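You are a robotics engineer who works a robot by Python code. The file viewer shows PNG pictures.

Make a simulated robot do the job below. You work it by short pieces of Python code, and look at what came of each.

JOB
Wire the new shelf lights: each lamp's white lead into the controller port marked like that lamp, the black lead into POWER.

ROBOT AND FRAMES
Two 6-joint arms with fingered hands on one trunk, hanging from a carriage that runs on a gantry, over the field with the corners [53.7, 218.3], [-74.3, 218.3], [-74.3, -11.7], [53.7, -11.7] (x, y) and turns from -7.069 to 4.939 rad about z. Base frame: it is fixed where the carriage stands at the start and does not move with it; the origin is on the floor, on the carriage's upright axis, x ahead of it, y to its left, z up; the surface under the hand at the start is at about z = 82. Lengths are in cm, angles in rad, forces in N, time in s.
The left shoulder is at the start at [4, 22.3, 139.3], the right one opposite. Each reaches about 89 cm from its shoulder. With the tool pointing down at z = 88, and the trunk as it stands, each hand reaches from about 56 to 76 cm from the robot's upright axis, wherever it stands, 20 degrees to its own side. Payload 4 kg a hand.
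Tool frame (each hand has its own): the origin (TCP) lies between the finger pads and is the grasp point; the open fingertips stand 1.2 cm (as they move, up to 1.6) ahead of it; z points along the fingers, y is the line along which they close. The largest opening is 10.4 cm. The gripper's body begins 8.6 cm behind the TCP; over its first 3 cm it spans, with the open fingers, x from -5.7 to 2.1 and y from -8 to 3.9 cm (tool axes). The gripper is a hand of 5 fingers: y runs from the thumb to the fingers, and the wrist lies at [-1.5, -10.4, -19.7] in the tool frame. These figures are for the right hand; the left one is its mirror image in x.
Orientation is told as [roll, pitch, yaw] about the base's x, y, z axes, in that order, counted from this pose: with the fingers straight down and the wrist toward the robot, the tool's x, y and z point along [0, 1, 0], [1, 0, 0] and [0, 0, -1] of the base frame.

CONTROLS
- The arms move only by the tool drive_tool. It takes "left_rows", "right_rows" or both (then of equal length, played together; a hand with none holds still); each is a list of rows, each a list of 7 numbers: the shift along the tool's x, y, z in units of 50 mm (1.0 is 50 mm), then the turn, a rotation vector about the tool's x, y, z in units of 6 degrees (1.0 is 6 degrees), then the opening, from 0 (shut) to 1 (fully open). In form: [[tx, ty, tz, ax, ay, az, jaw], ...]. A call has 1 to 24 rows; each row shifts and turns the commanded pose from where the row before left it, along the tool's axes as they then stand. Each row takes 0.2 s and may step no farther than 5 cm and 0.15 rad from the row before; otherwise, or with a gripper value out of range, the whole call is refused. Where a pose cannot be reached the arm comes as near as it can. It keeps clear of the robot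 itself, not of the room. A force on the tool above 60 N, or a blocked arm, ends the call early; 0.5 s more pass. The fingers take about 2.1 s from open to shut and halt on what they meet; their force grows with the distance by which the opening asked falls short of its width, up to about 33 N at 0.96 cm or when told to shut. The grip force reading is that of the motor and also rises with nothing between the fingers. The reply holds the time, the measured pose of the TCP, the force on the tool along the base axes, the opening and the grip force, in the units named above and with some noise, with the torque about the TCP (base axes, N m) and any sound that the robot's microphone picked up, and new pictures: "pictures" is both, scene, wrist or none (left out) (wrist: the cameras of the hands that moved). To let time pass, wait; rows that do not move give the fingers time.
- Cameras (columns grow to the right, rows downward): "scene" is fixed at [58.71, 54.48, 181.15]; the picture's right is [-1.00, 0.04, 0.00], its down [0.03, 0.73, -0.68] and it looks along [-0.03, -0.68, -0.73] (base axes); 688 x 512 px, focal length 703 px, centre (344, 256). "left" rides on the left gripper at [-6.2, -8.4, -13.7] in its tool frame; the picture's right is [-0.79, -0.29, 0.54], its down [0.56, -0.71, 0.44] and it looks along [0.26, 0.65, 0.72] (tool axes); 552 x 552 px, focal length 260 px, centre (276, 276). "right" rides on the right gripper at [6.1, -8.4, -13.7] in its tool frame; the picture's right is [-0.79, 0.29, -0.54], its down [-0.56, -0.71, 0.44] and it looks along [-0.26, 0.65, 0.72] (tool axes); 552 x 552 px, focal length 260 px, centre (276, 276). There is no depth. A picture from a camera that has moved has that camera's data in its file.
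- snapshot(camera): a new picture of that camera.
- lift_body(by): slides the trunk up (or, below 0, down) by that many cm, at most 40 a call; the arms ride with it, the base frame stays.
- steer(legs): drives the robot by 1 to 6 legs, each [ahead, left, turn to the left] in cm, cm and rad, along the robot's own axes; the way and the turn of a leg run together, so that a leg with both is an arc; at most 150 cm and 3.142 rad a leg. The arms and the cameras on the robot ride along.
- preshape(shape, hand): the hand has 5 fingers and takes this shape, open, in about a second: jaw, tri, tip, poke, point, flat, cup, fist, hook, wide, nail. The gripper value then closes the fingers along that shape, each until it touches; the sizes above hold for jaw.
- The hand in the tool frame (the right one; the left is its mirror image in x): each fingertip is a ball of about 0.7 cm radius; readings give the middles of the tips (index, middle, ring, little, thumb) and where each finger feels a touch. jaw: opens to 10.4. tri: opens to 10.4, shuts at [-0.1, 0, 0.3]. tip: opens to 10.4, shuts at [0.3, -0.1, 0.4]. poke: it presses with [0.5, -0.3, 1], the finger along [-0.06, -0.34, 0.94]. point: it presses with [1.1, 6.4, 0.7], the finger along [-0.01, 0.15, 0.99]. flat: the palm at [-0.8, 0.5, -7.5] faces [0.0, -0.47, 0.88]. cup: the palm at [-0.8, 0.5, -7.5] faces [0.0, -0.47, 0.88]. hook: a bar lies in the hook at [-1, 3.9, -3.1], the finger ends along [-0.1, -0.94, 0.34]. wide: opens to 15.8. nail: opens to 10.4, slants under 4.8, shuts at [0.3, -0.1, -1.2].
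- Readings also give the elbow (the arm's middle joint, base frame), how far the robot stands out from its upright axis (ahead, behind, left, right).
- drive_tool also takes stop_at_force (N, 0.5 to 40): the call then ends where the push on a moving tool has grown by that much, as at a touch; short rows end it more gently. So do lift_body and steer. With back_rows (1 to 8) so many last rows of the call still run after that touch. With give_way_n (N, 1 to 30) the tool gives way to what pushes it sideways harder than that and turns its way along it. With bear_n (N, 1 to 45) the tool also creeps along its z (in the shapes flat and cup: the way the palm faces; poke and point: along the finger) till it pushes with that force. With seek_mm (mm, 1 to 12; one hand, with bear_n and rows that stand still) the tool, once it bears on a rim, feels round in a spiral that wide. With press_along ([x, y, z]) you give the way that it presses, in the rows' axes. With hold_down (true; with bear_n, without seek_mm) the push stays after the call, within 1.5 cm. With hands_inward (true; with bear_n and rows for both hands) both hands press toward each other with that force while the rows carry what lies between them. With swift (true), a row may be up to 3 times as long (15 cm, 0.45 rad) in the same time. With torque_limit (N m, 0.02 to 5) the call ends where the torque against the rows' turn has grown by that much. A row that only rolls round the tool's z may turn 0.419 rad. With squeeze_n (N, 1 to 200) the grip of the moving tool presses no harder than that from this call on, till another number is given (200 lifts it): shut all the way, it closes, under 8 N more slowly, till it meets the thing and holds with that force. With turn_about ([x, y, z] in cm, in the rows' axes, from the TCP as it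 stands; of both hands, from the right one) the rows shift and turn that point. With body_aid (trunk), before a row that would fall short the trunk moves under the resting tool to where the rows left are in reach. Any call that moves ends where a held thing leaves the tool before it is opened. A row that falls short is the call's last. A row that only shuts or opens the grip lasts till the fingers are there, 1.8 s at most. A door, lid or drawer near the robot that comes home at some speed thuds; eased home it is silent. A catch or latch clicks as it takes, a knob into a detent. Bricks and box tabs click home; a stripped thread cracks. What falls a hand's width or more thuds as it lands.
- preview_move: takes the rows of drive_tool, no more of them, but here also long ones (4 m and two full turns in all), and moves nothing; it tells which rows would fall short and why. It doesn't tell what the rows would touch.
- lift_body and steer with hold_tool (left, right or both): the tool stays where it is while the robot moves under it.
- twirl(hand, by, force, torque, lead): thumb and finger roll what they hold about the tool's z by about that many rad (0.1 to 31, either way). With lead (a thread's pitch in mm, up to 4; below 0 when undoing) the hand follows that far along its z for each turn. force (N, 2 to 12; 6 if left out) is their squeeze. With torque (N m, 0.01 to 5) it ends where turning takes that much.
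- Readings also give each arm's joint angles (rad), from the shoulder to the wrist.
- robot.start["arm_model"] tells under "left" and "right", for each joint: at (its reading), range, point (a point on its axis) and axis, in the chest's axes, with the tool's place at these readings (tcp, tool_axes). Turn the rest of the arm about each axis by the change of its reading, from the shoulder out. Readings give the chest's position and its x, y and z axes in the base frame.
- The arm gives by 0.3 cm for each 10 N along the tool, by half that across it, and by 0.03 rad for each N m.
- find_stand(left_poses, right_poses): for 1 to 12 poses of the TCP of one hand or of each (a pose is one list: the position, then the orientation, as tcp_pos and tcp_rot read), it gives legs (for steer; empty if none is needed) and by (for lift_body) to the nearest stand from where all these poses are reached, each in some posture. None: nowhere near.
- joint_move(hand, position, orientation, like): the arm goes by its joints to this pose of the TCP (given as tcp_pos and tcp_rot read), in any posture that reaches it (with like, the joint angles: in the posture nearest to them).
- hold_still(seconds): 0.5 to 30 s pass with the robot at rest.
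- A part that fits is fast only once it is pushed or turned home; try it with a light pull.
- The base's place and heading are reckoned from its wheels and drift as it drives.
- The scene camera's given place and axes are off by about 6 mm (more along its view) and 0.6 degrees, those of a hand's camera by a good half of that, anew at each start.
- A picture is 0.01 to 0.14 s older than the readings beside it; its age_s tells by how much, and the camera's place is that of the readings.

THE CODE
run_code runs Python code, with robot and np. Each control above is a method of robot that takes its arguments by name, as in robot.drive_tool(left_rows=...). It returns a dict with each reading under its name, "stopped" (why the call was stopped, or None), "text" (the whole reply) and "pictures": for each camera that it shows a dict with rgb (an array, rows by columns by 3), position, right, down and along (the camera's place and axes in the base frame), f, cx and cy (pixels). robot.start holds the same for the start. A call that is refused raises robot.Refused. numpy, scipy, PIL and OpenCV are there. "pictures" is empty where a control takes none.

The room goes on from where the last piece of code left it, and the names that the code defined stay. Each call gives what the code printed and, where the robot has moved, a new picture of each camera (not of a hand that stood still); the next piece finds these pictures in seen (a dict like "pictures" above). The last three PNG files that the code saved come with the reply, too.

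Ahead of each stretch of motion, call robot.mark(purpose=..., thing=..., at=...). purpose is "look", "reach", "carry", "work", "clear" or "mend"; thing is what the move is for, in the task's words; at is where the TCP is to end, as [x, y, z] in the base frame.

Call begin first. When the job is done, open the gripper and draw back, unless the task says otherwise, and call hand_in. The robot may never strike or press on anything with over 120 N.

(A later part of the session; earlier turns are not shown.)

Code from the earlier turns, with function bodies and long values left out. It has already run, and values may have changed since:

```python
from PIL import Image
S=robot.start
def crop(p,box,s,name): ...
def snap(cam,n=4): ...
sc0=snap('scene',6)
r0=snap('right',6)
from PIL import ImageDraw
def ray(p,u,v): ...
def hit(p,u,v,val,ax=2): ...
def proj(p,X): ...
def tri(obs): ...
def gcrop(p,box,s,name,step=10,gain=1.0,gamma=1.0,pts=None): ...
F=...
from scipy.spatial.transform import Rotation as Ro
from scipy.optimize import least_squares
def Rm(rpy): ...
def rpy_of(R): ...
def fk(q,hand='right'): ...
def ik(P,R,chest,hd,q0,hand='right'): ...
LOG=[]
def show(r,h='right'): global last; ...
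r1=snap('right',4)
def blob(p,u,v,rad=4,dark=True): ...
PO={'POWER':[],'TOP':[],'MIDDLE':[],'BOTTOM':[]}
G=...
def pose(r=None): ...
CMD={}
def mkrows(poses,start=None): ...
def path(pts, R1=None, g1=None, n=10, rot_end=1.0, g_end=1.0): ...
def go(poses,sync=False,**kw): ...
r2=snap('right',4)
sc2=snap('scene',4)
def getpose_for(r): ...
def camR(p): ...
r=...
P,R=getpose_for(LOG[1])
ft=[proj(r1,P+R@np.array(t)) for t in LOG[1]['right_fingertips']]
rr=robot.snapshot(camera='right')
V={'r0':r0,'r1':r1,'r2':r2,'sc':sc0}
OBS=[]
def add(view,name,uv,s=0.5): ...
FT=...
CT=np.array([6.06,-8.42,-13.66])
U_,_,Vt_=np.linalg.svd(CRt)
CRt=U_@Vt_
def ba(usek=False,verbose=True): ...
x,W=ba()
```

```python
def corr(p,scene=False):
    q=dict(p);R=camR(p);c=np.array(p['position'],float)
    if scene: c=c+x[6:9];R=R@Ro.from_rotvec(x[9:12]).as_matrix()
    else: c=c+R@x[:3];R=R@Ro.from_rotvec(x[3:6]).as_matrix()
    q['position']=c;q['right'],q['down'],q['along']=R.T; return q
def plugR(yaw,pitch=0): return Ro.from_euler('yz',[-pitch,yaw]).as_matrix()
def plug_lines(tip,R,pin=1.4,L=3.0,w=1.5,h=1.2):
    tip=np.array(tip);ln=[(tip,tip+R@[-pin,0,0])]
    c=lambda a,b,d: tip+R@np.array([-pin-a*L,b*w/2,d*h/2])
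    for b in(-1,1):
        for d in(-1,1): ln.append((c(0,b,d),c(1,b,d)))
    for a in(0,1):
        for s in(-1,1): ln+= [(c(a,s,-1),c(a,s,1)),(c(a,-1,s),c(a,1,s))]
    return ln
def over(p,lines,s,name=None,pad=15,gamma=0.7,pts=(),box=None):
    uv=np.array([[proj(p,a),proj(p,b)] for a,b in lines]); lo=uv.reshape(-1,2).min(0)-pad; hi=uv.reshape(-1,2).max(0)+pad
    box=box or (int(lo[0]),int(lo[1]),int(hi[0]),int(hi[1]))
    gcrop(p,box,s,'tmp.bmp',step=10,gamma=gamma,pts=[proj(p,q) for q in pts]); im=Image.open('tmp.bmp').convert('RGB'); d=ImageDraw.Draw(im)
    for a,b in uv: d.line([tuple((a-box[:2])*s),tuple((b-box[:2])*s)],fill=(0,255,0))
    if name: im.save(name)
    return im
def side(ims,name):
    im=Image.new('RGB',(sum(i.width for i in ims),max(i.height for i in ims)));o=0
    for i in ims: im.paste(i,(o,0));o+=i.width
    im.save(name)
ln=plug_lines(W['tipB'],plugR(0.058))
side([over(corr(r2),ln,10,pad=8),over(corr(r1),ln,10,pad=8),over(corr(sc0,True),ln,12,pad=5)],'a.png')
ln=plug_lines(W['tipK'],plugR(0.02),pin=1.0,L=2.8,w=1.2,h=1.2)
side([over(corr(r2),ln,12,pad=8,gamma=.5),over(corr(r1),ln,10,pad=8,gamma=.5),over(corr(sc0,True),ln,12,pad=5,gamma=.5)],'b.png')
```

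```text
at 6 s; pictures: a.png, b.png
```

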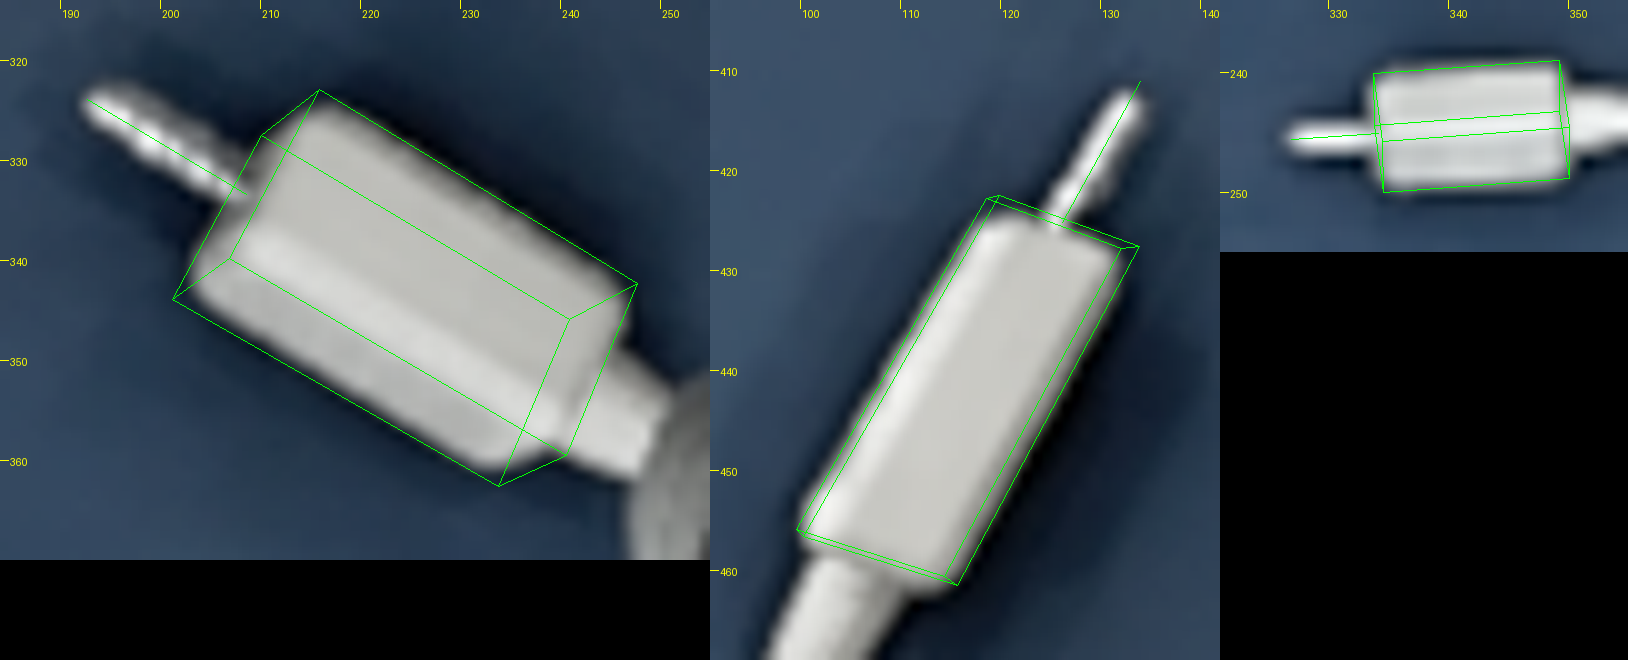

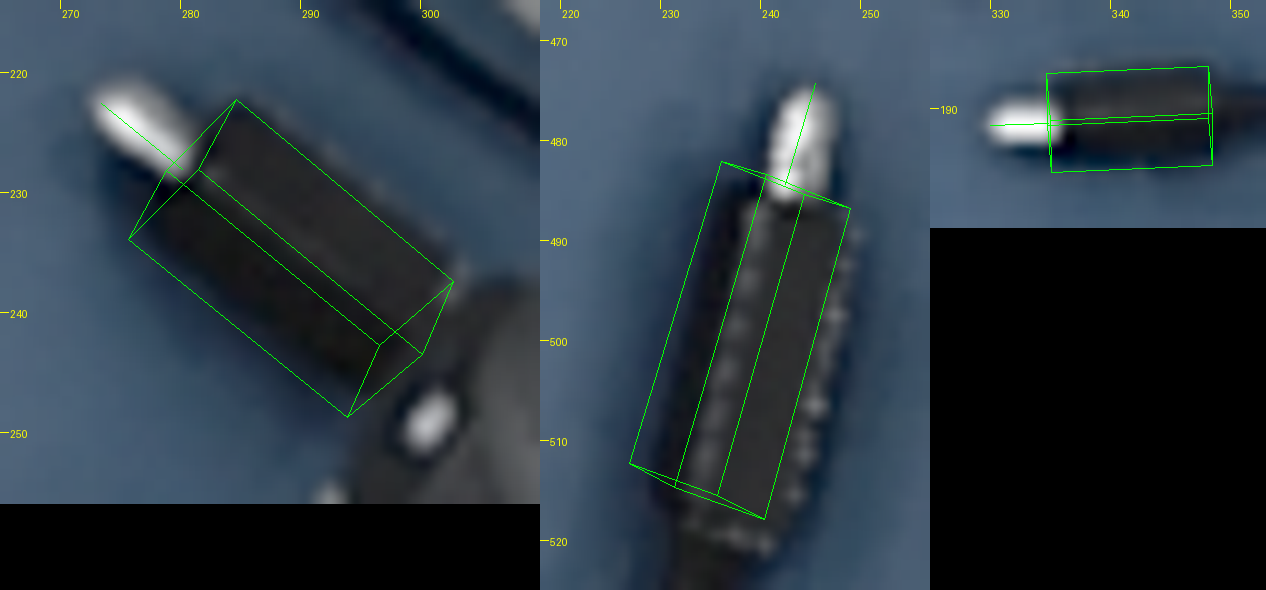

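```python
def Rgrip(yaw,tilt=0.085,roll=-0.07): return Rm([0,0,-np.pi/2+yaw])@Ro.from_euler('y',tilt).as_matrix()@Ro.from_euler('x',roll).as_matrix()
def line(d,n,g=None,base=None):
    p,R,g0=base or (CMD['p'],CMD['R'],CMD['g']); return [(p+np.array(d,float)*i/n,R,g0 if g is None else g) for i in range(1,n+1)]
gp=W['tipB']+plugR(0.058)@[-3.13,0,0]; print(gp)
ps=path([[gp[0],gp[1],84.1]],Rgrip(0.058),3.0/10.4,n=5)
r=go(ps)
r=go(line([0,0,-1.1],10),stop_at_force=2.0)
r3=snap('right',3)
over(corr(r3),plug_lines(W['tipB'],plugR(0.058)),8,'a.png',pad=35)
```

```text
[ 55.38 -38.96  82.79]
t: 7.7
right_tcp_pos: [55.35, -38.92, 84.2]
right_tcp_rot: [0.081, -0.066, -1.519]
right_ft_force: [0.0, -0.2, -0.1]
right_moment: [0.0, 0.0, 0.01]
right_finger_gap: 3.07
right_finger_force: 0.1
right_shape: tri
right_fingertips: [[0.76, 2.21, 0.48], [-1.07, 2.18, 0.37], [-2.55, -0.7, -5.57], [-4.14, -1.01, -6.14], [-0.01, -2.32, 0.25]]
right_joint angles: [-0.155, 0.094, 0.0, 1.62, -0.627, -1.396, 1.655]
right_elbow: [20.96, -22.63, 105.12]
right joints allow a turn about the tool's z of: [1.222, -3.84]
trunk travel left (down, up): [-64.6, 15.4]
robot x, y, heading: [19.23, 2.51, -0.002]
stands out: [66.8, 9.4, 48.7, 47.8]
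chest position: [18.96, 2.89, 139.43]
t: 10.0
right_tcp_pos: [55.26, -38.98, 83.27]
right_tcp_rot: [0.081, -0.065, -1.519]
right_ft_force: [0.4, 0.9, 1.0]
right_moment: [0.0, 0.01, -0.01]
right_finger_gap: 3.04
right_finger_force: 0.0
right_shape: tri
right_fingertips: [[0.76, 2.21, 0.48], [-1.07, 2.18, 0.37], [-2.55, -0.7, -5.57], [-4.14, -1.01, -6.14], [-0.01, -2.32, 0.25]]
right_touch: [-, -, -, -, [0.31, -2.59, 1.17]]
right_joint angles: [-0.152, 0.094, 0.0, 1.593, -0.628, -1.379, 1.667]
right_elbow: [20.96, -22.52, 105.05]
right joints allow a turn about the tool's z of: [1.222, -4.014]
trunk travel left (down, up): [-64.6, 15.4]
robot x, y, heading: [19.22, 2.51, -0.002]
stands out: [66.8, 9.4, 48.7, 47.9]
chest position: [18.96, 2.89, 139.42]
stopped in row 9 (right hand): the force on the tool changed by as much as was asked; the commanded pose now lies on the row's line, as far along as the tool got
at 10 s; pictures: scene, right, a.png
```

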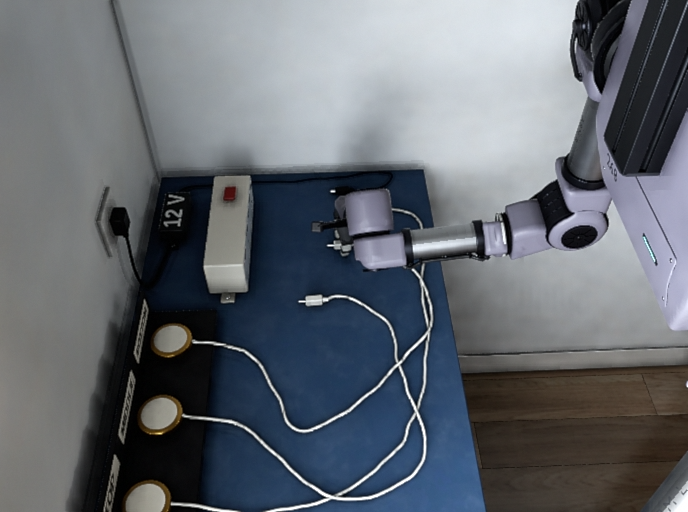

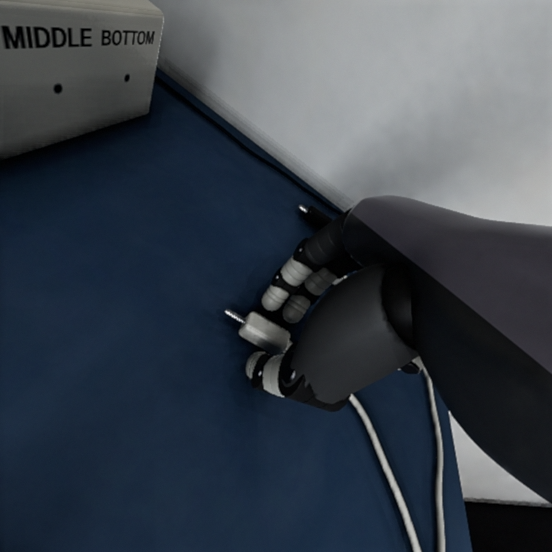

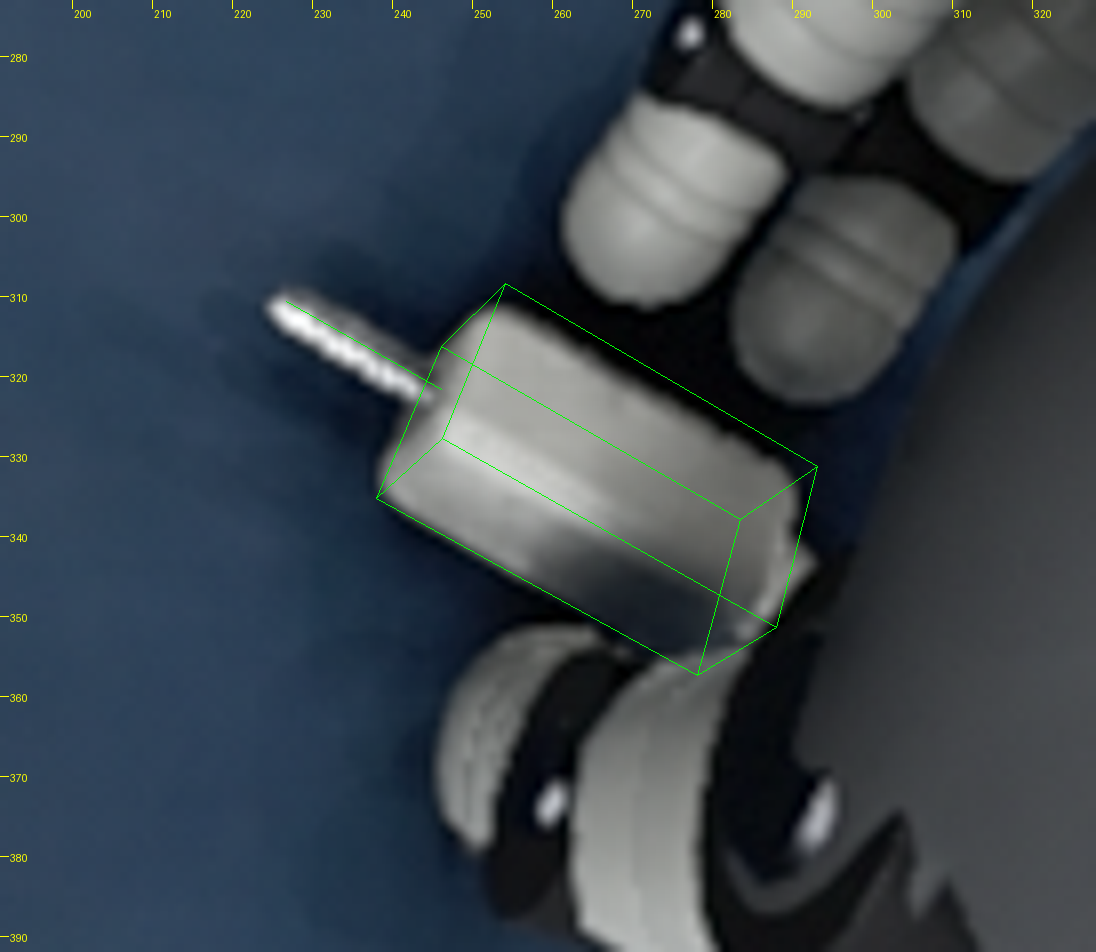

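```python
ps=path([CMD['p']+[0.15,0,-0.07]],Rgrip(0.055,roll=-0.02),1.9/10.4,n=3)
ps+=[(ps[-1][0],ps[-1][1],0.0)]*2
r=go(ps,squeeze_n=25)
r4=snap('right',3)
over(corr(r4),plug_lines(W['tipB'],plugR(0.058)),8,'a.png',pad=35)
```

```text
t: 11.5
right_tcp_pos: [55.44, -38.98, 83.38]
right_tcp_rot: [0.085, -0.024, -1.516]
right_ft_force: [-0.8, -1.2, 1.3]
right_mean force: [-0.47, -0.15, 0.67]
right_moment: [-0.05, 0.0, -0.02]
right_finger_gap: 1.48
right_finger_force: 25.1
right_shape: tri
right_fingertips: [[0.69, 1.29, 0.27], [-0.94, 1.32, 0.24], [-2.68, -0.62, -6.4], [-4.27, -0.9, -6.95], [-0.01, -1.02, 0.08]]
right_touch: [[0.73, 0.93, 0.26], [-0.99, 0.86, 0.22], -, -, [0.04, -0.5, 0.1]]
right_joint angles: [-0.152, 0.113, 0.0, 1.614, -0.564, -1.388, 1.651]
right_elbow: [20.7, -23.06, 104.89]
right joints allow a turn about the tool's z of: [1.222, -4.014]
trunk travel left (down, up): [-64.6, 15.4]
robot x, y, heading: [19.22, 2.51, -0.002]
stands out: [66.8, 9.4, 48.7, 47.5]
chest position: [18.95, 2.89, 139.43]
at 12 s; pictures: scene, right, a.png
```

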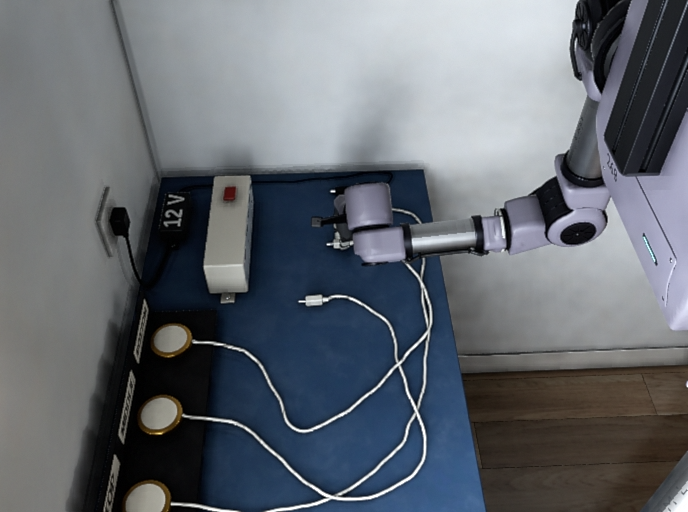

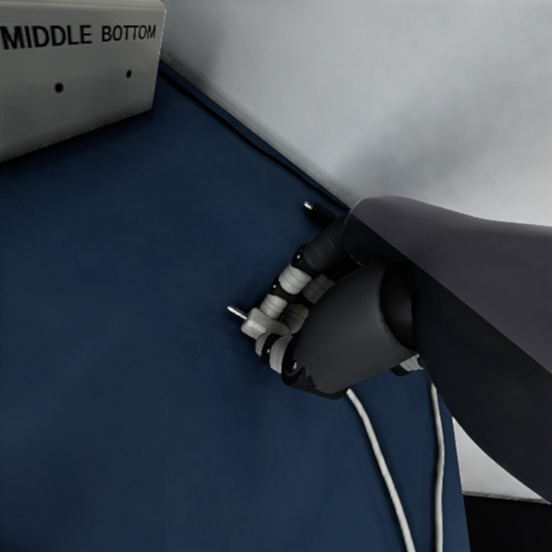

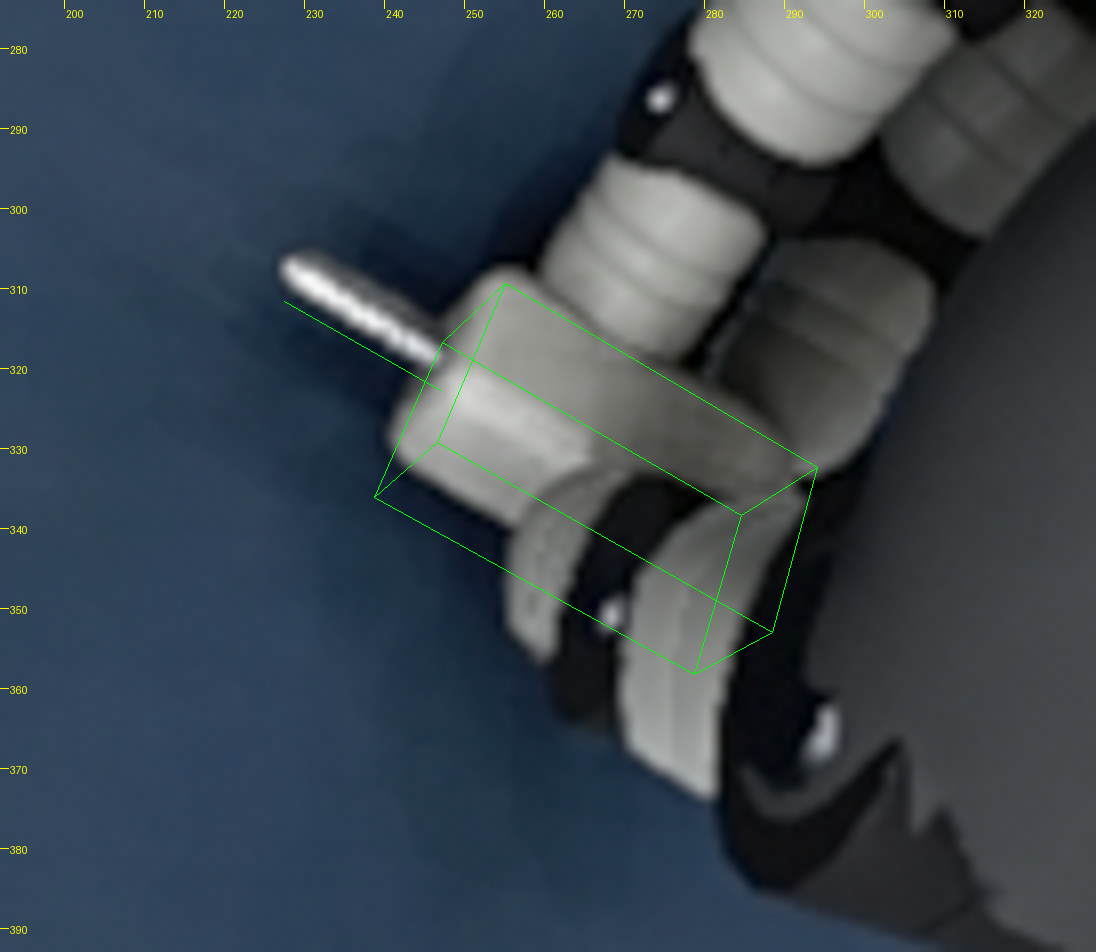

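```python
sc4=snap('scene',4)
V['r3']=r3;V['r4']=r4
for v,a,b in [('r3',(58,89),(127,78)),('r4',(59,88),(129,74))]:
    A=blob(V[v],*a,7);B=blob(V[v],*b,6);print(A,B); add(v,'MIDDLE',A,.3); add(v,'BOTTOM',B,.3)
add('r3','tipB',(224.6,310.3),.6)
x,W=ba()
def toolcam():
    return dict(position=CT+CRt@x[:3],**dict(zip(['right','down','along'],(CRt@Ro.from_rotvec(x[3:6]).as_matrix()).T)),f=259.9,cx=276,cy=276)
def tcp_from_cam(p):
    R=camR(p)@CRt.T; return np.array(p['position'])-R@CT,R
for p,l in [(r2,LOG[2]),(r3,LOG[4]),(r4,LOG[5])]:
    P,R=tcp_from_cam(p); print(P,rpy_of(R).round(3).tolist(),l['right_tcp_pos'],l['right_tcp_rot'])
tc=toolcam()
for y in (0.1,0.2,0.3): print(hit(tc,227.2,306.2,y,1),hit(tc,246,317.3,y,1))
side([over(corr(sc4,True),plug_lines(W['tipB'],plugR(0.058)),14,pad=8),over(corr(sc2,True),plug_lines(W['tipB'],plugR(0.058)),14,pad=8)],'a.png')
gcrop(r4,(215,290,275,350),14,'b.png',gamma=.7)
```

```text
(np.float64(58.02253715823407), np.float64(88.73784816980577)) (np.float64(127.1230841850631), np.float64(78.03229129470397))
(np.float64(59.02322726440782), np.float64(87.7605456186034)) (np.float64(128.94693182119263), np.float64(73.98086468881823))
cost 15.5 hand [-0.08  0.05  0.71] [0.0039, 0.0032, -0.0049] scene [ 0.02 -0.11 -0.06] [-0.0048, -0.0033, 0.0029] odo [0.0151, -0.1259, 0.0002] k,f [0.0, 0.0]
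{'BOTTOM': [73.25, -48.8, 85.67], 'MIDDLE': [73.25, -43.28, 85.64], 'POWER': [73.15, -31.74, 85.67], 'TOP': [73.18, -37.76, 85.67], 'bootB': [53.15, -39.08, 82.63], 'bootM': [58.68, -25.54, 82.79], 'bootT': [50.01, -48.4, 82.97], 'cFL': [73.31, -28.26, 82.27], 'cFR': [73.24, -52.05, 82.41], 'sw': [76.0, -48.36, 89.54], 'tab': [75.52, -25.93, 82.29], 'tipB': [58.56, -38.76, 82.77], 'tipK': [57.52, -54.13, 82.82], 'tipM': [64.01, -25.13, 82.79], 'tipT': [55.49, -47.68, 82.86]}
big []
view [[0.0, -0.003, 0.0, -0.0, -0.0, 0.0], [0.037, 0.003, 0.016, -0.0, -0.002, 0.0], [0.001, 0.026, -0.012, 0.001, -0.0, -0.0], [-0.029, -0.019, 0.002, -0.0, 0.001, -0.001], [-0.009, -0.006, -0.005, 0.0, 0.0, -0.0]]
[ 54.7  -38.72  88.6 ] [-0.005, 0.001, -1.517] [54.7, -38.6, 88.52] [-0.005, 0.001, -1.514]
[ 55.42 -38.96  83.39] [0.078, -0.067, -1.521] [55.26, -38.98, 83.27] [0.081, -0.065, -1.519]
[ 55.49 -39.02  83.39] [0.083, -0.025, -1.517] [55.44, -38.98, 83.38] [0.085, -0.024, -1.516]
[3.17 0.1  0.65] [1.82 0.1  0.55]
[3.13 0.2  0.82] [1.77 0.2  0.72]
[3.1  0.3  0.98] [1.71 0.3  0.89]
at 12 s; pictures: a.png, b.png
```

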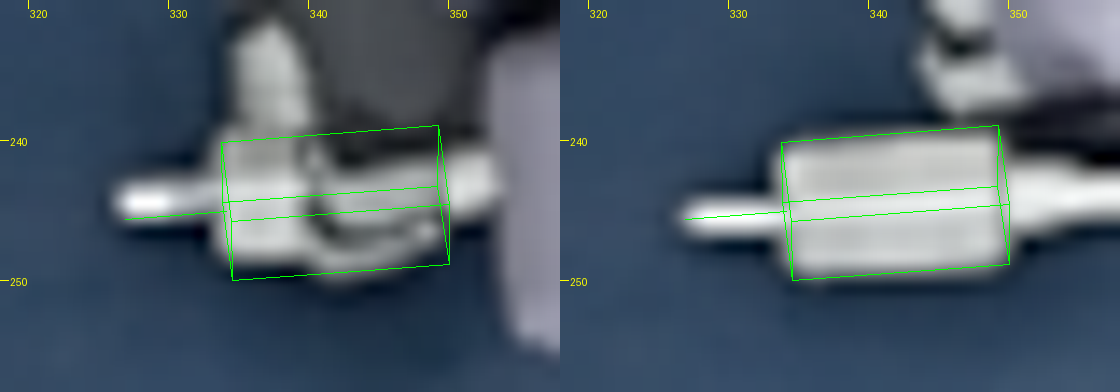

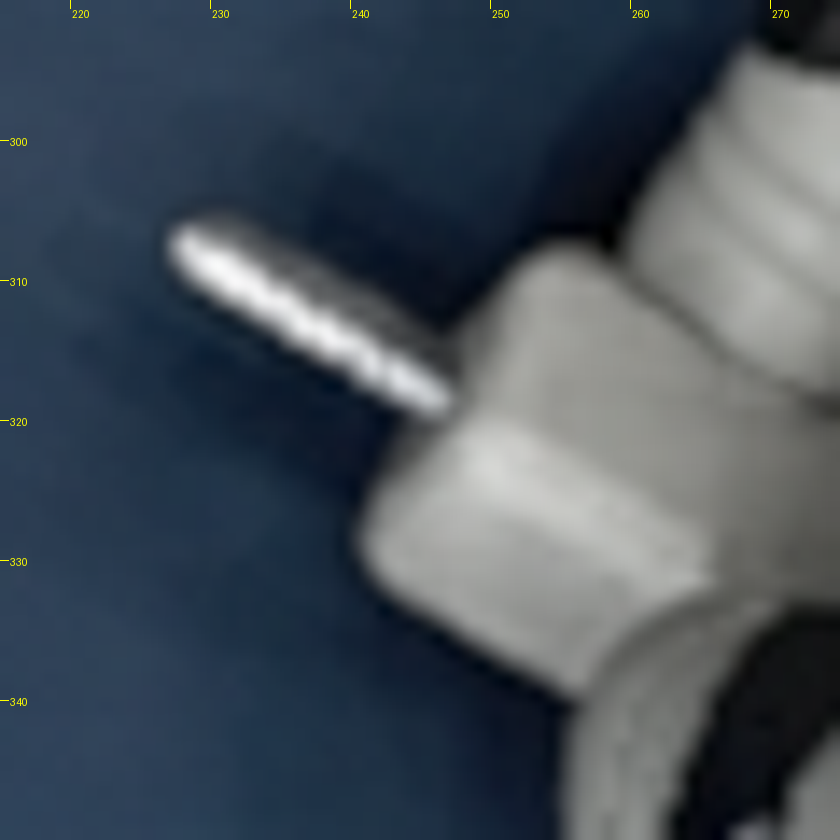

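```python
tipt=np.array([3.13,0.2,0.82]); Ri=Rgrip(0.003,tilt=0.082,roll=-0.02)
port=W['BOTTOM'].copy()
Pin=port-Ri@tipt; print(Pin)
robot.mark(purpose='carry',thing="BOTTOM lamp's white lead",at=[float(v) for v in Pin+[1.4,0,0]])
p0=CMD['p']
ps=path([p0+[0.8,-0.6,2.0],[60.5,-45.5,87.2],Pin+[-4.5,0,0]],Ri,0.0,n=12)
ps+=[ps[-1]]*2
r=go(ps)
r5=snap('right',3); sc5=snap('scene',3)
c5=corr(r5); P,R=tcp_from_cam(r5); print(P,rpy_of(R).round(3).tolist())
gcrop(r5,(130,230,310,370),7,'a.png',gamma=.7,pts=[proj(c5,W['BOTTOM']),proj(c5,W['MIDDLE']),proj(c5,P+R@tipt)])
```

```text
[ 70.07 -48.6   86.23]
t: 14.4
right_tcp_pos: [65.5, -48.61, 86.45]
right_tcp_rot: [0.08, -0.022, -1.566]
right_ft_force: [-0.3, -0.1, -0.6]
right_mean force: [-0.09, -0.41, -0.27]
right_moment: [-0.03, 0.03, -0.01]
right_finger_gap: 1.4
right_finger_force: 25.2
right_shape: tri
right_fingertips: [[0.69, 1.29, 0.27], [-1.06, 1.27, 0.35], [-2.75, -0.38, -6.47], [-4.33, -0.71, -7.11], [-0.01, -1.02, 0.08]]
right_touch: [[0.69, 0.97, 0.35], [-0.99, 0.88, 0.16], -, -, [0.06, -0.54, 0.17]]
right_joint angles: [0.188, 0.298, 0.0, 1.278, -0.377, -1.375, 1.607]
right_elbow: [32.23, -29.48, 107.45]
right joints allow a turn about the tool's z of: [1.396, -3.142]
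trunk travel left (down, up): [-64.6, 15.4]
robot x, y, heading: [19.22, 2.51, -0.002]
stands out: [66.8, 9.4, 48.7, 56.9]
chest position: [18.95, 2.89, 139.43]
[ 65.63 -48.56  86.42] [0.081, -0.022, -1.566]
at 14 s; pictures: scene, right, a.png
```

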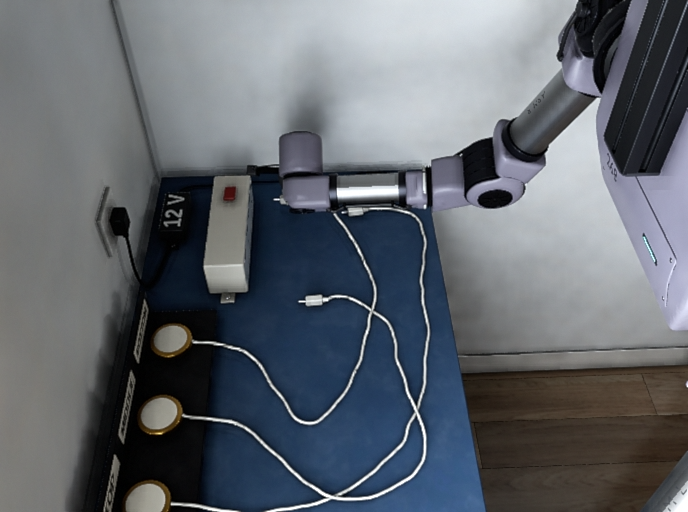

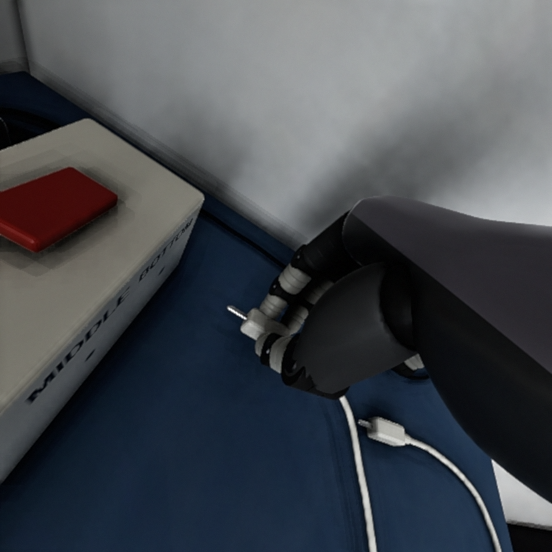

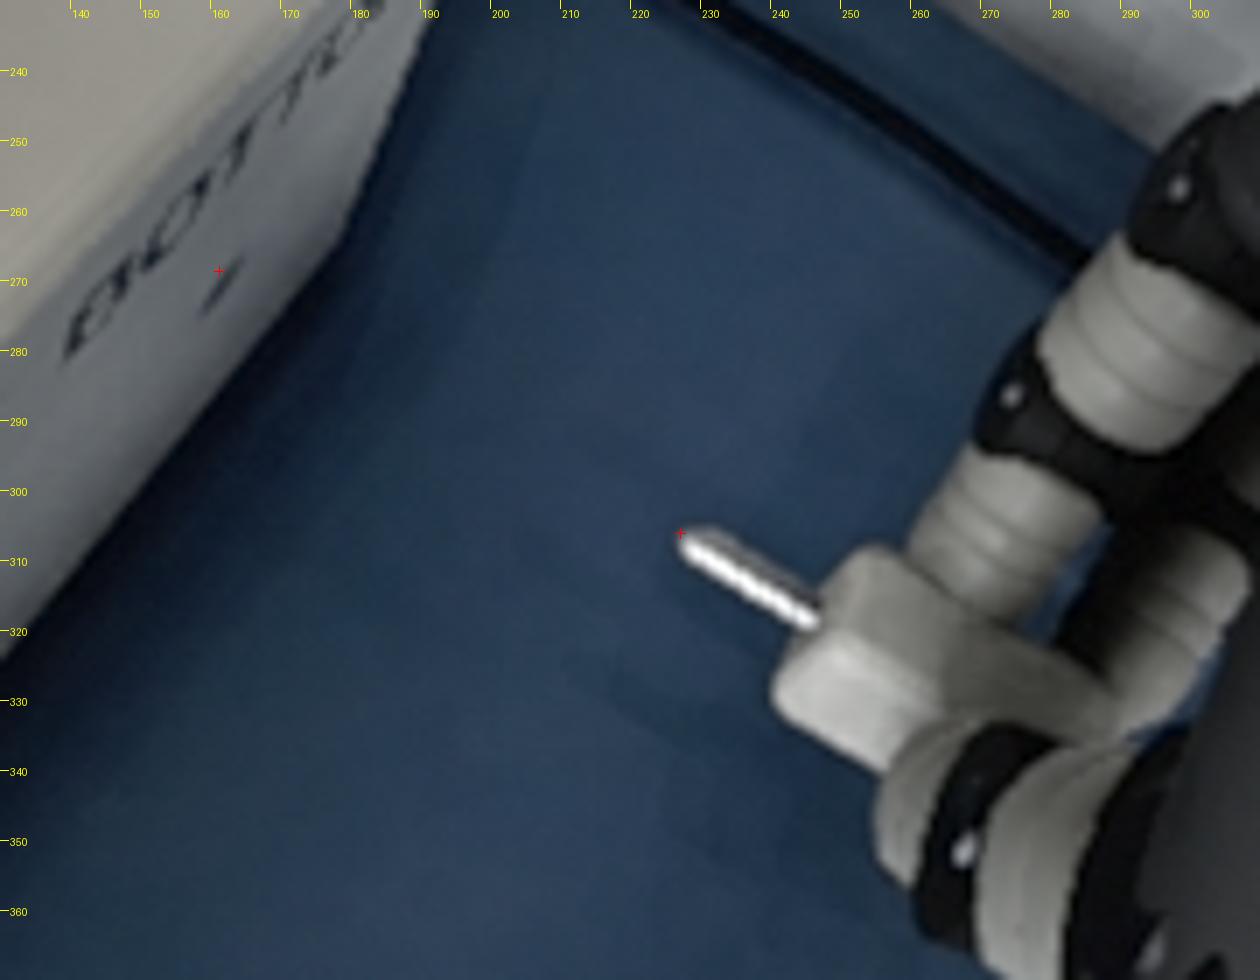

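```python
V['r5']=r5
A=blob(r5,90.5,355.5,8);B=blob(r5,161.6,271,5);print(A,B)
add('r5','MIDDLE',A,.4);add('r5','BOTTOM',(161.6,271),.4);add('r5','cFR',(178.3,265),.8)
x,W=ba()
c5=corr(r5);tc=toolcam()
tipt=hit(tc,227.2,306.4,0.2,1);print(tipt)
P,R=tcp_from_cam(r5); tipw=P+R@tipt
print('tip',tipw,'port',W['BOTTOM'],'port on ray',hit(c5,161.6,271,W['BOTTOM'][2]),'delta',W['BOTTOM']-tipw)
print('scene tip',proj(corr(sc5,True),tipw))
gcrop(sc5,(240,180,300,220),16,'a.png',gamma=.8,pts=[proj(corr(sc5,True),tipw),proj(corr(sc5,True),W['BOTTOM'])])
```

```text
(np.float64(90.2544040632781), np.float64(355.49929640760746)) (np.float64(161.60635119088295), np.float64(271.0080202921943))
cost 17.1 hand [-0.05  0.05  0.73] [0.004, 0.0015, -0.0041] scene [-0.   -0.23 -0.1 ] [-0.0053, -0.0033, 0.0022] odo [0.0382, -0.1245, 0.0007] k,f [0.0, 0.0]
{'BOTTOM': [73.17, -48.69, 85.75], 'MIDDLE': [73.14, -43.18, 85.75], 'POWER': [73.09, -31.69, 85.74], 'TOP': [73.11, -37.69, 85.74], 'bootB': [53.14, -39.01, 82.7], 'bootM': [58.66, -25.49, 82.86], 'bootT': [50.01, -48.31, 83.04], 'cFL': [73.27, -28.21, 82.33], 'cFR': [73.16, -51.87, 82.49], 'sw': [75.9, -48.26, 89.59], 'tab': [75.47, -25.87, 82.35], 'tipB': [58.55, -38.71, 82.85], 'tipK': [57.52, -54.03, 82.86], 'tipM': [63.98, -25.08, 82.86], 'tipT': [55.49, -47.6, 82.91]}
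big []
view [[0.001, -0.003, -0.001, -0.0, -0.0, 0.0], [0.038, 0.007, 0.004, 0.0, -0.002, 0.001], [-0.011, 0.036, -0.022, 0.002, 0.0, 0.0], [-0.036, -0.01, 0.008, -0.0, 0.001, -0.001], [-0.008, -0.003, -0.005, 0.0, 0.0, -0.0], [0.016, -0.025, 0.017, -0.001, -0.0, -0.0]]
[3.12 0.2  0.82]
tip [ 68.81 -48.75  85.85] port [ 73.17 -48.69  85.75] port on ray [ 73.14 -48.64  85.75] delta [ 4.36  0.06 -0.1 ]
scene tip [273.63 200.06]
at 14 s; pictures: a.png
```

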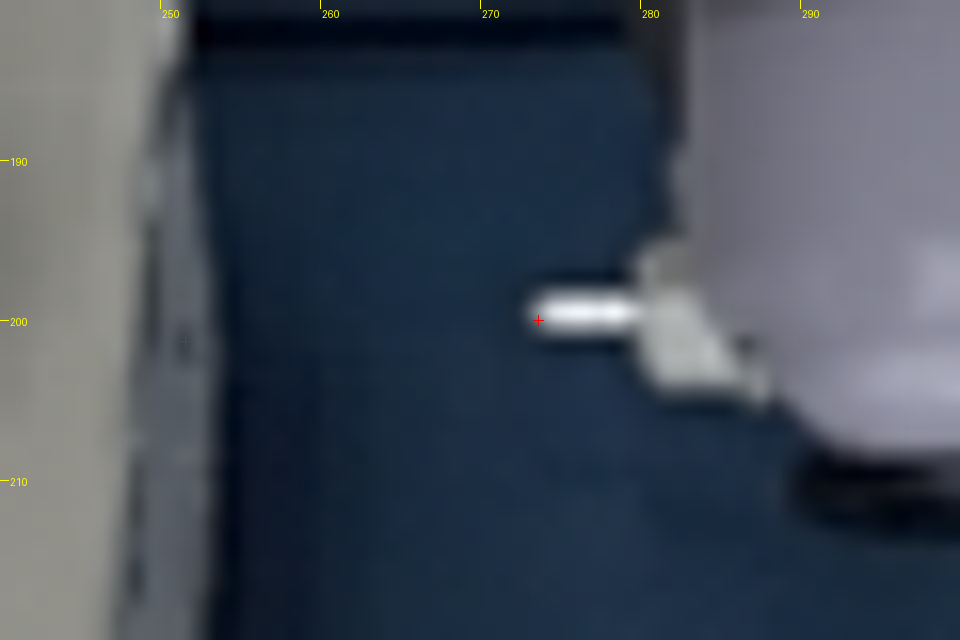

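```python
robot.mark(purpose='work',thing="BOTTOM lamp's white lead into the BOTTOM port",at=[71.4,-48.5,86.3])
ps=path([CMD['p']+[2.2,0.11,-0.12],CMD['p']+[3.8,0.11,-0.12]],n=8)
ps+=line([1.9,0,0],12,base=ps[-1])
r=go(ps,stop_at_force=5)
r6=snap('right',2); sc6=snap('scene',3)
P,R=tcp_from_cam(r6); print('tip',P+R@tipt)
gcrop(r6,(200,260,320,380),8,'a.png',gamma=.7,pts=[proj(corr(r6),W['BOTTOM'])])
gcrop(sc6,(230,180,290,220),16,'b.png',gamma=.8)
```

```text
t: 19.1
right_tcp_pos: [70.81, -48.5, 86.28]
right_tcp_rot: [0.08, -0.022, -1.568]
right_ft_force: [-1.2, -1.4, -0.3]
right_moment: [0.05, 0.01, -0.02]
right_finger_gap: 1.39
right_finger_force: 25.1
right_shape: tri
right_fingertips: [[0.74, 1.4, 0.33], [-1.06, 1.27, 0.35], [-2.75, -0.38, -6.47], [-4.33, -0.71, -7.11], [0.13, -1.01, 0.09]]
right_touch: [[0.73, 0.92, 0.27], [-1.02, 0.78, 0.22], -, -, [0.02, -0.46, 0.1]]
right_joint angles: [0.375, 0.255, 0.0, 1.025, -0.438, -1.299, 1.609]
right_elbow: [38.15, -28.04, 109.35]
right joints allow a turn about the tool's z of: [0.698, -2.618]
trunk travel left (down, up): [-64.6, 15.4]
robot x, y, heading: [19.23, 2.51, -0.002]
stands out: [66.8, 9.4, 48.7, 56.8]
chest position: [18.93, 2.88, 139.43]
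stopped in row 20 (right hand): the force on the tool changed by as much as was asked; the commanded pose now lies on the row's line, as far along as the tool got
tip [ 74.02 -48.62  85.74]
at 19 s; pictures: scene, right, a.png, b.png
```

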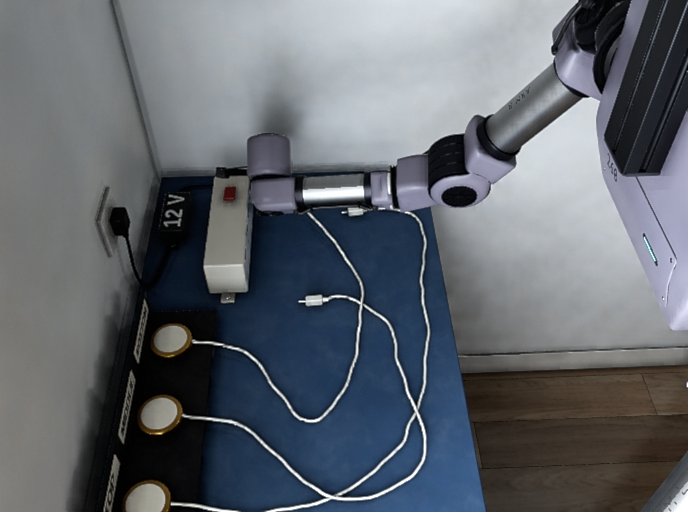

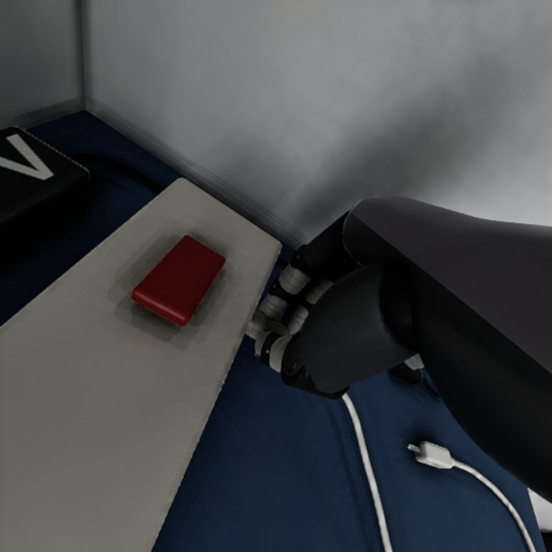

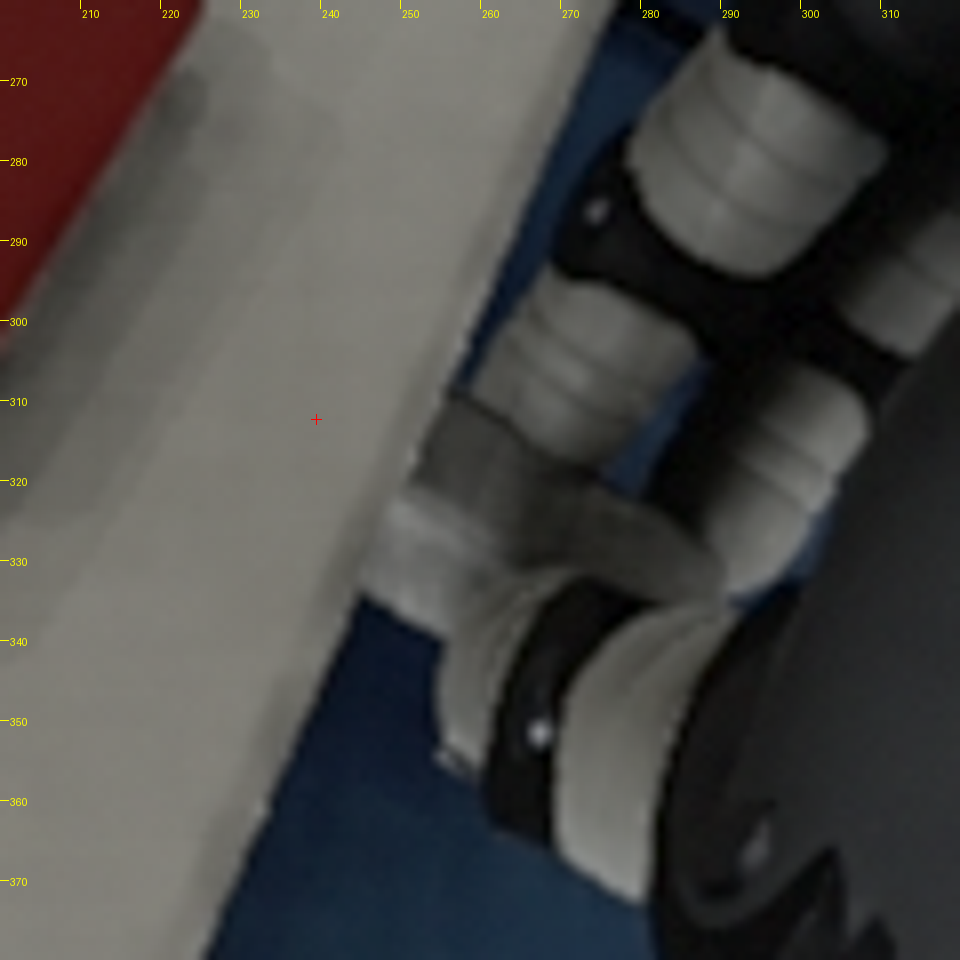

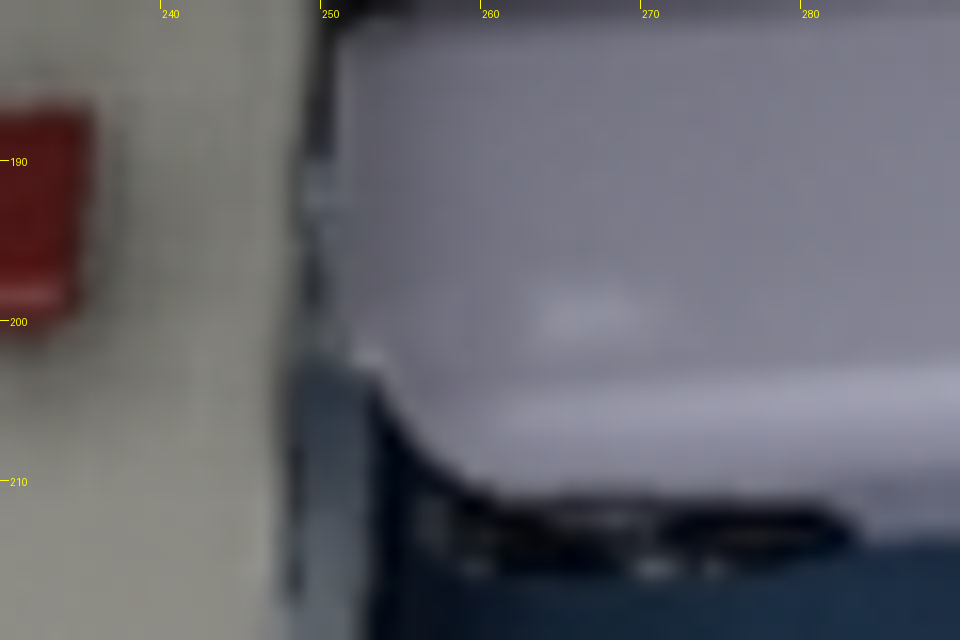

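```python
ps=line([1.1,0,0],10); ps+=[ps[-1]]*3
r=go(ps,stop_at_force=17)
r7=snap('right',2)
P,R=tcp_from_cam(r7); print('tip',P+R@tipt)
gcrop(r7,(200,260,320,380),8,'a.png',gamma=.7,pts=[proj(corr(r7),W['BOTTOM'])])
```

```text
t: 21.9
right_tcp_pos: [71.38, -48.59, 86.25]
right_tcp_rot: [0.079, -0.024, -1.573]
right_ft_force: [-11.1, -2.0, 3.2]
right_mean force: [-11.45, -1.16, 2.68]
right_moment: [-0.02, -0.01, -0.07]
right_finger_gap: 1.4
right_finger_force: 24.3
right_shape: tri
right_fingertips: [[0.69, 1.28, 0.35], [-1.06, 1.27, 0.35], [-2.75, -0.38, -6.47], [-4.33, -0.71, -7.11], [0.06, -1.08, 0.1]]
right_touch: [[0.63, 0.83, 0.32], [-1.0, 0.89, 0.21], -, -, [-0.03, -0.56, 0.1]]
right_joint angles: [0.41, 0.25, 0.0, 0.97, -0.452, -1.283, 1.618]
right_elbow: [39.0, -27.9, 109.92]
right joints allow a turn about the tool's z of: [0.698, -2.443]
trunk travel left (down, up): [-64.6, 15.4]
robot x, y, heading: [19.22, 2.51, -0.002]
stands out: [66.6, 9.4, 48.7, 56.9]
chest position: [18.95, 2.96, 139.33]
heard: snap
tip [ 74.62 -48.8   85.64]
at 22 s; pictures: scene, right, a.png
```

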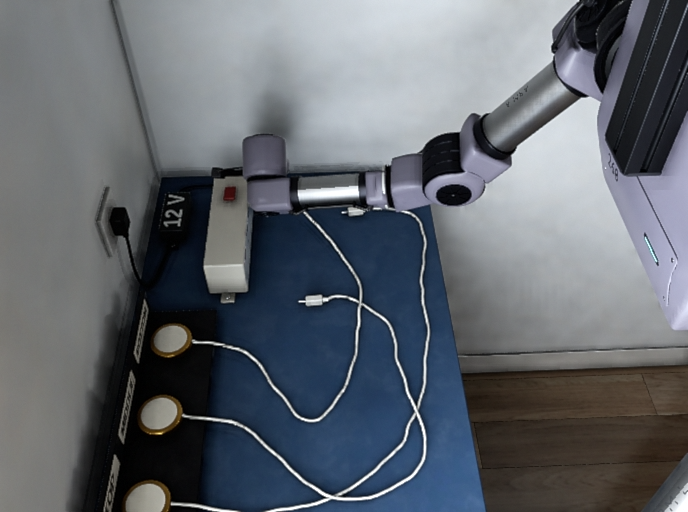

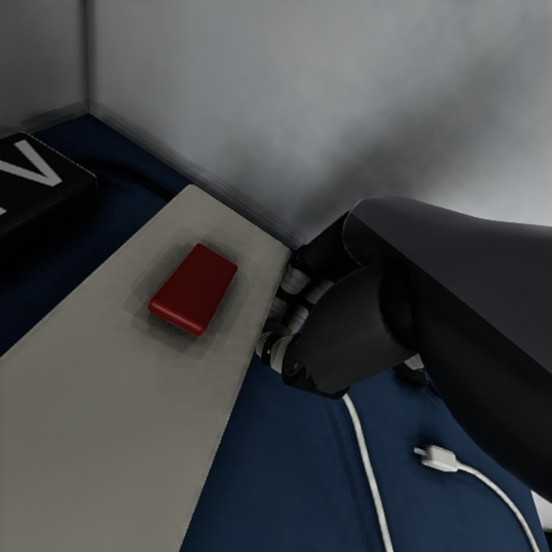

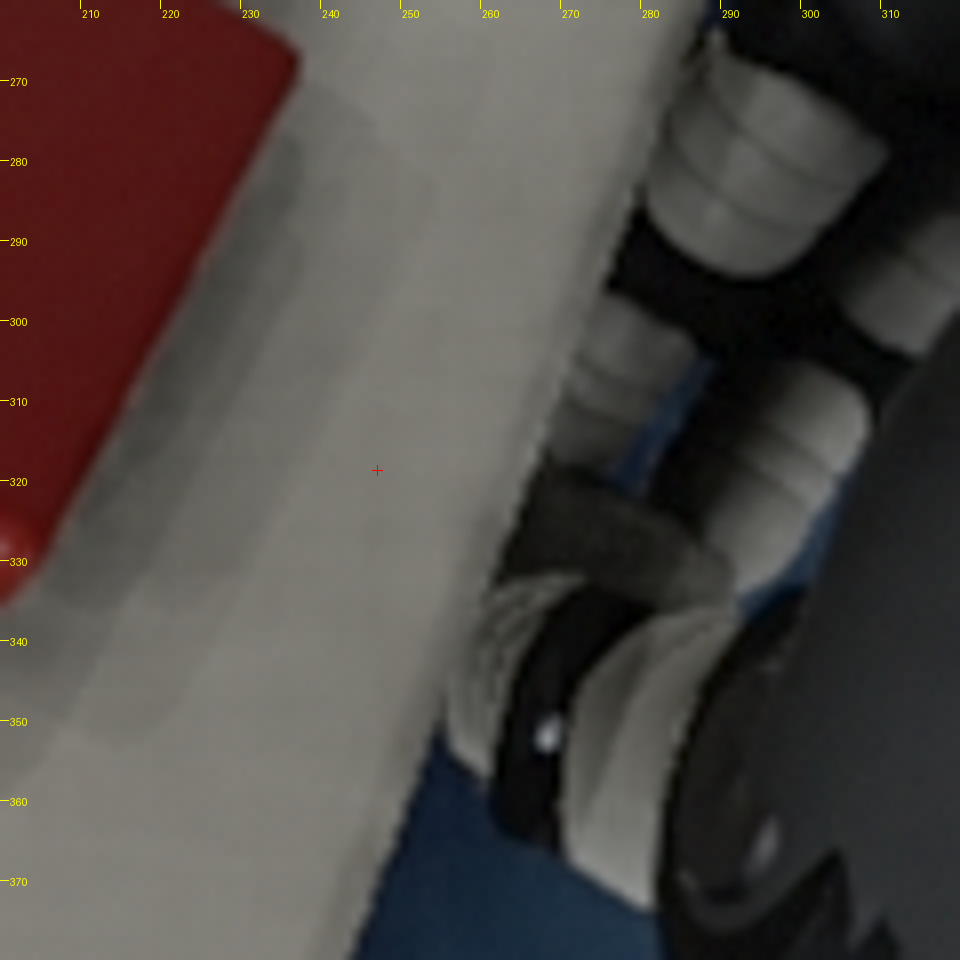

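```python
ps=line([-0.66,0,0],4); ps+=[ps[-1]]*3
r=go(ps)
r8=snap('right',1); P,R=tcp_from_cam(r8); print('tip',P+R@tipt, CMD['p'])
```

```text
t: 23.4
right_tcp_pos: [71.32, -48.56, 86.21]
right_tcp_rot: [0.086, -0.024, -1.567]
right_ft_force: [0.2, -1.4, -1.3]
right_mean force: [-1.27, -2.06, -0.57]
right_moment: [-0.03, -0.01, 0.01]
right_finger_gap: 1.42
right_finger_force: 24.8
right_shape: tri
right_fingertips: [[0.69, 1.28, 0.35], [-0.97, 1.35, 0.19], [-2.75, -0.38, -6.47], [-4.33, -0.71, -7.11], [0.13, -0.98, 0.16]]
right_touch: [[0.63, 0.89, 0.26], [-0.98, 0.87, 0.25], -, -, [0.14, -0.54, 0.09]]
right_joint angles: [0.391, 0.253, 0.0, 0.997, -0.445, -1.285, 1.618]
right_elbow: [38.79, -28.02, 109.86]
right joints allow a turn about the tool's z of: [0.698, -2.618]
trunk travel left (down, up): [-64.6, 15.4]
robot x, y, heading: [19.23, 2.51, -0.002]
stands out: [66.8, 9.4, 48.7, 56.8]
chest position: [19.01, 2.99, 139.45]
tip [ 74.42 -48.74  85.71] [ 71.25 -48.5   86.28]
at 23 s; pictures: scene
```

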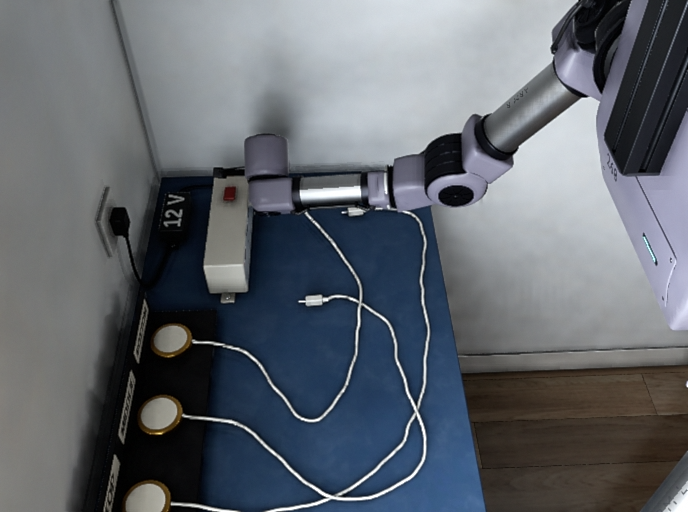

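```python
ps=line([-0.27,0,0],2); ps+=[ps[-1]]*3
r=go(ps)
r8=snap('right',1); P,R=tcp_from_cam(r8); print('tip',P+R@tipt, CMD['p'])
```

```text
t: 24.7
right_tcp_pos: [71.32, -48.37, 86.32]
right_tcp_rot: [0.09, -0.023, -1.567]
right_ft_force: [2.8, -1.7, -3.1]
right_mean force: [3.05, -2.64, -1.66]
right_moment: [-0.02, 0.01, 0.02]
right_finger_gap: 1.42
right_finger_force: 24.9
right_shape: tri
right_fingertips: [[0.69, 1.28, 0.35], [-0.97, 1.35, 0.19], [-2.75, -0.38, -6.47], [-4.33, -0.71, -7.11], [0.13, -0.98, 0.16]]
right_touch: [[0.7, 0.93, 0.36], [-1.05, 0.92, 0.19], -, -, [0.06, -0.39, 0.11]]
right_joint angles: [0.384, 0.253, 0.0, 1.007, -0.443, -1.286, 1.618]
right_elbow: [38.48, -27.8, 109.71]
right joints allow a turn about the tool's z of: [0.698, -2.618]
trunk travel left (down, up): [-64.6, 15.4]
robot x, y, heading: [19.22, 2.51, -0.002]
stands out: [66.8, 9.4, 48.7, 56.8]
chest position: [19.05, 2.99, 139.45]
tip [ 74.47 -48.71  85.75] [ 70.98 -48.5   86.28]
at 25 s; pictures: scene
```

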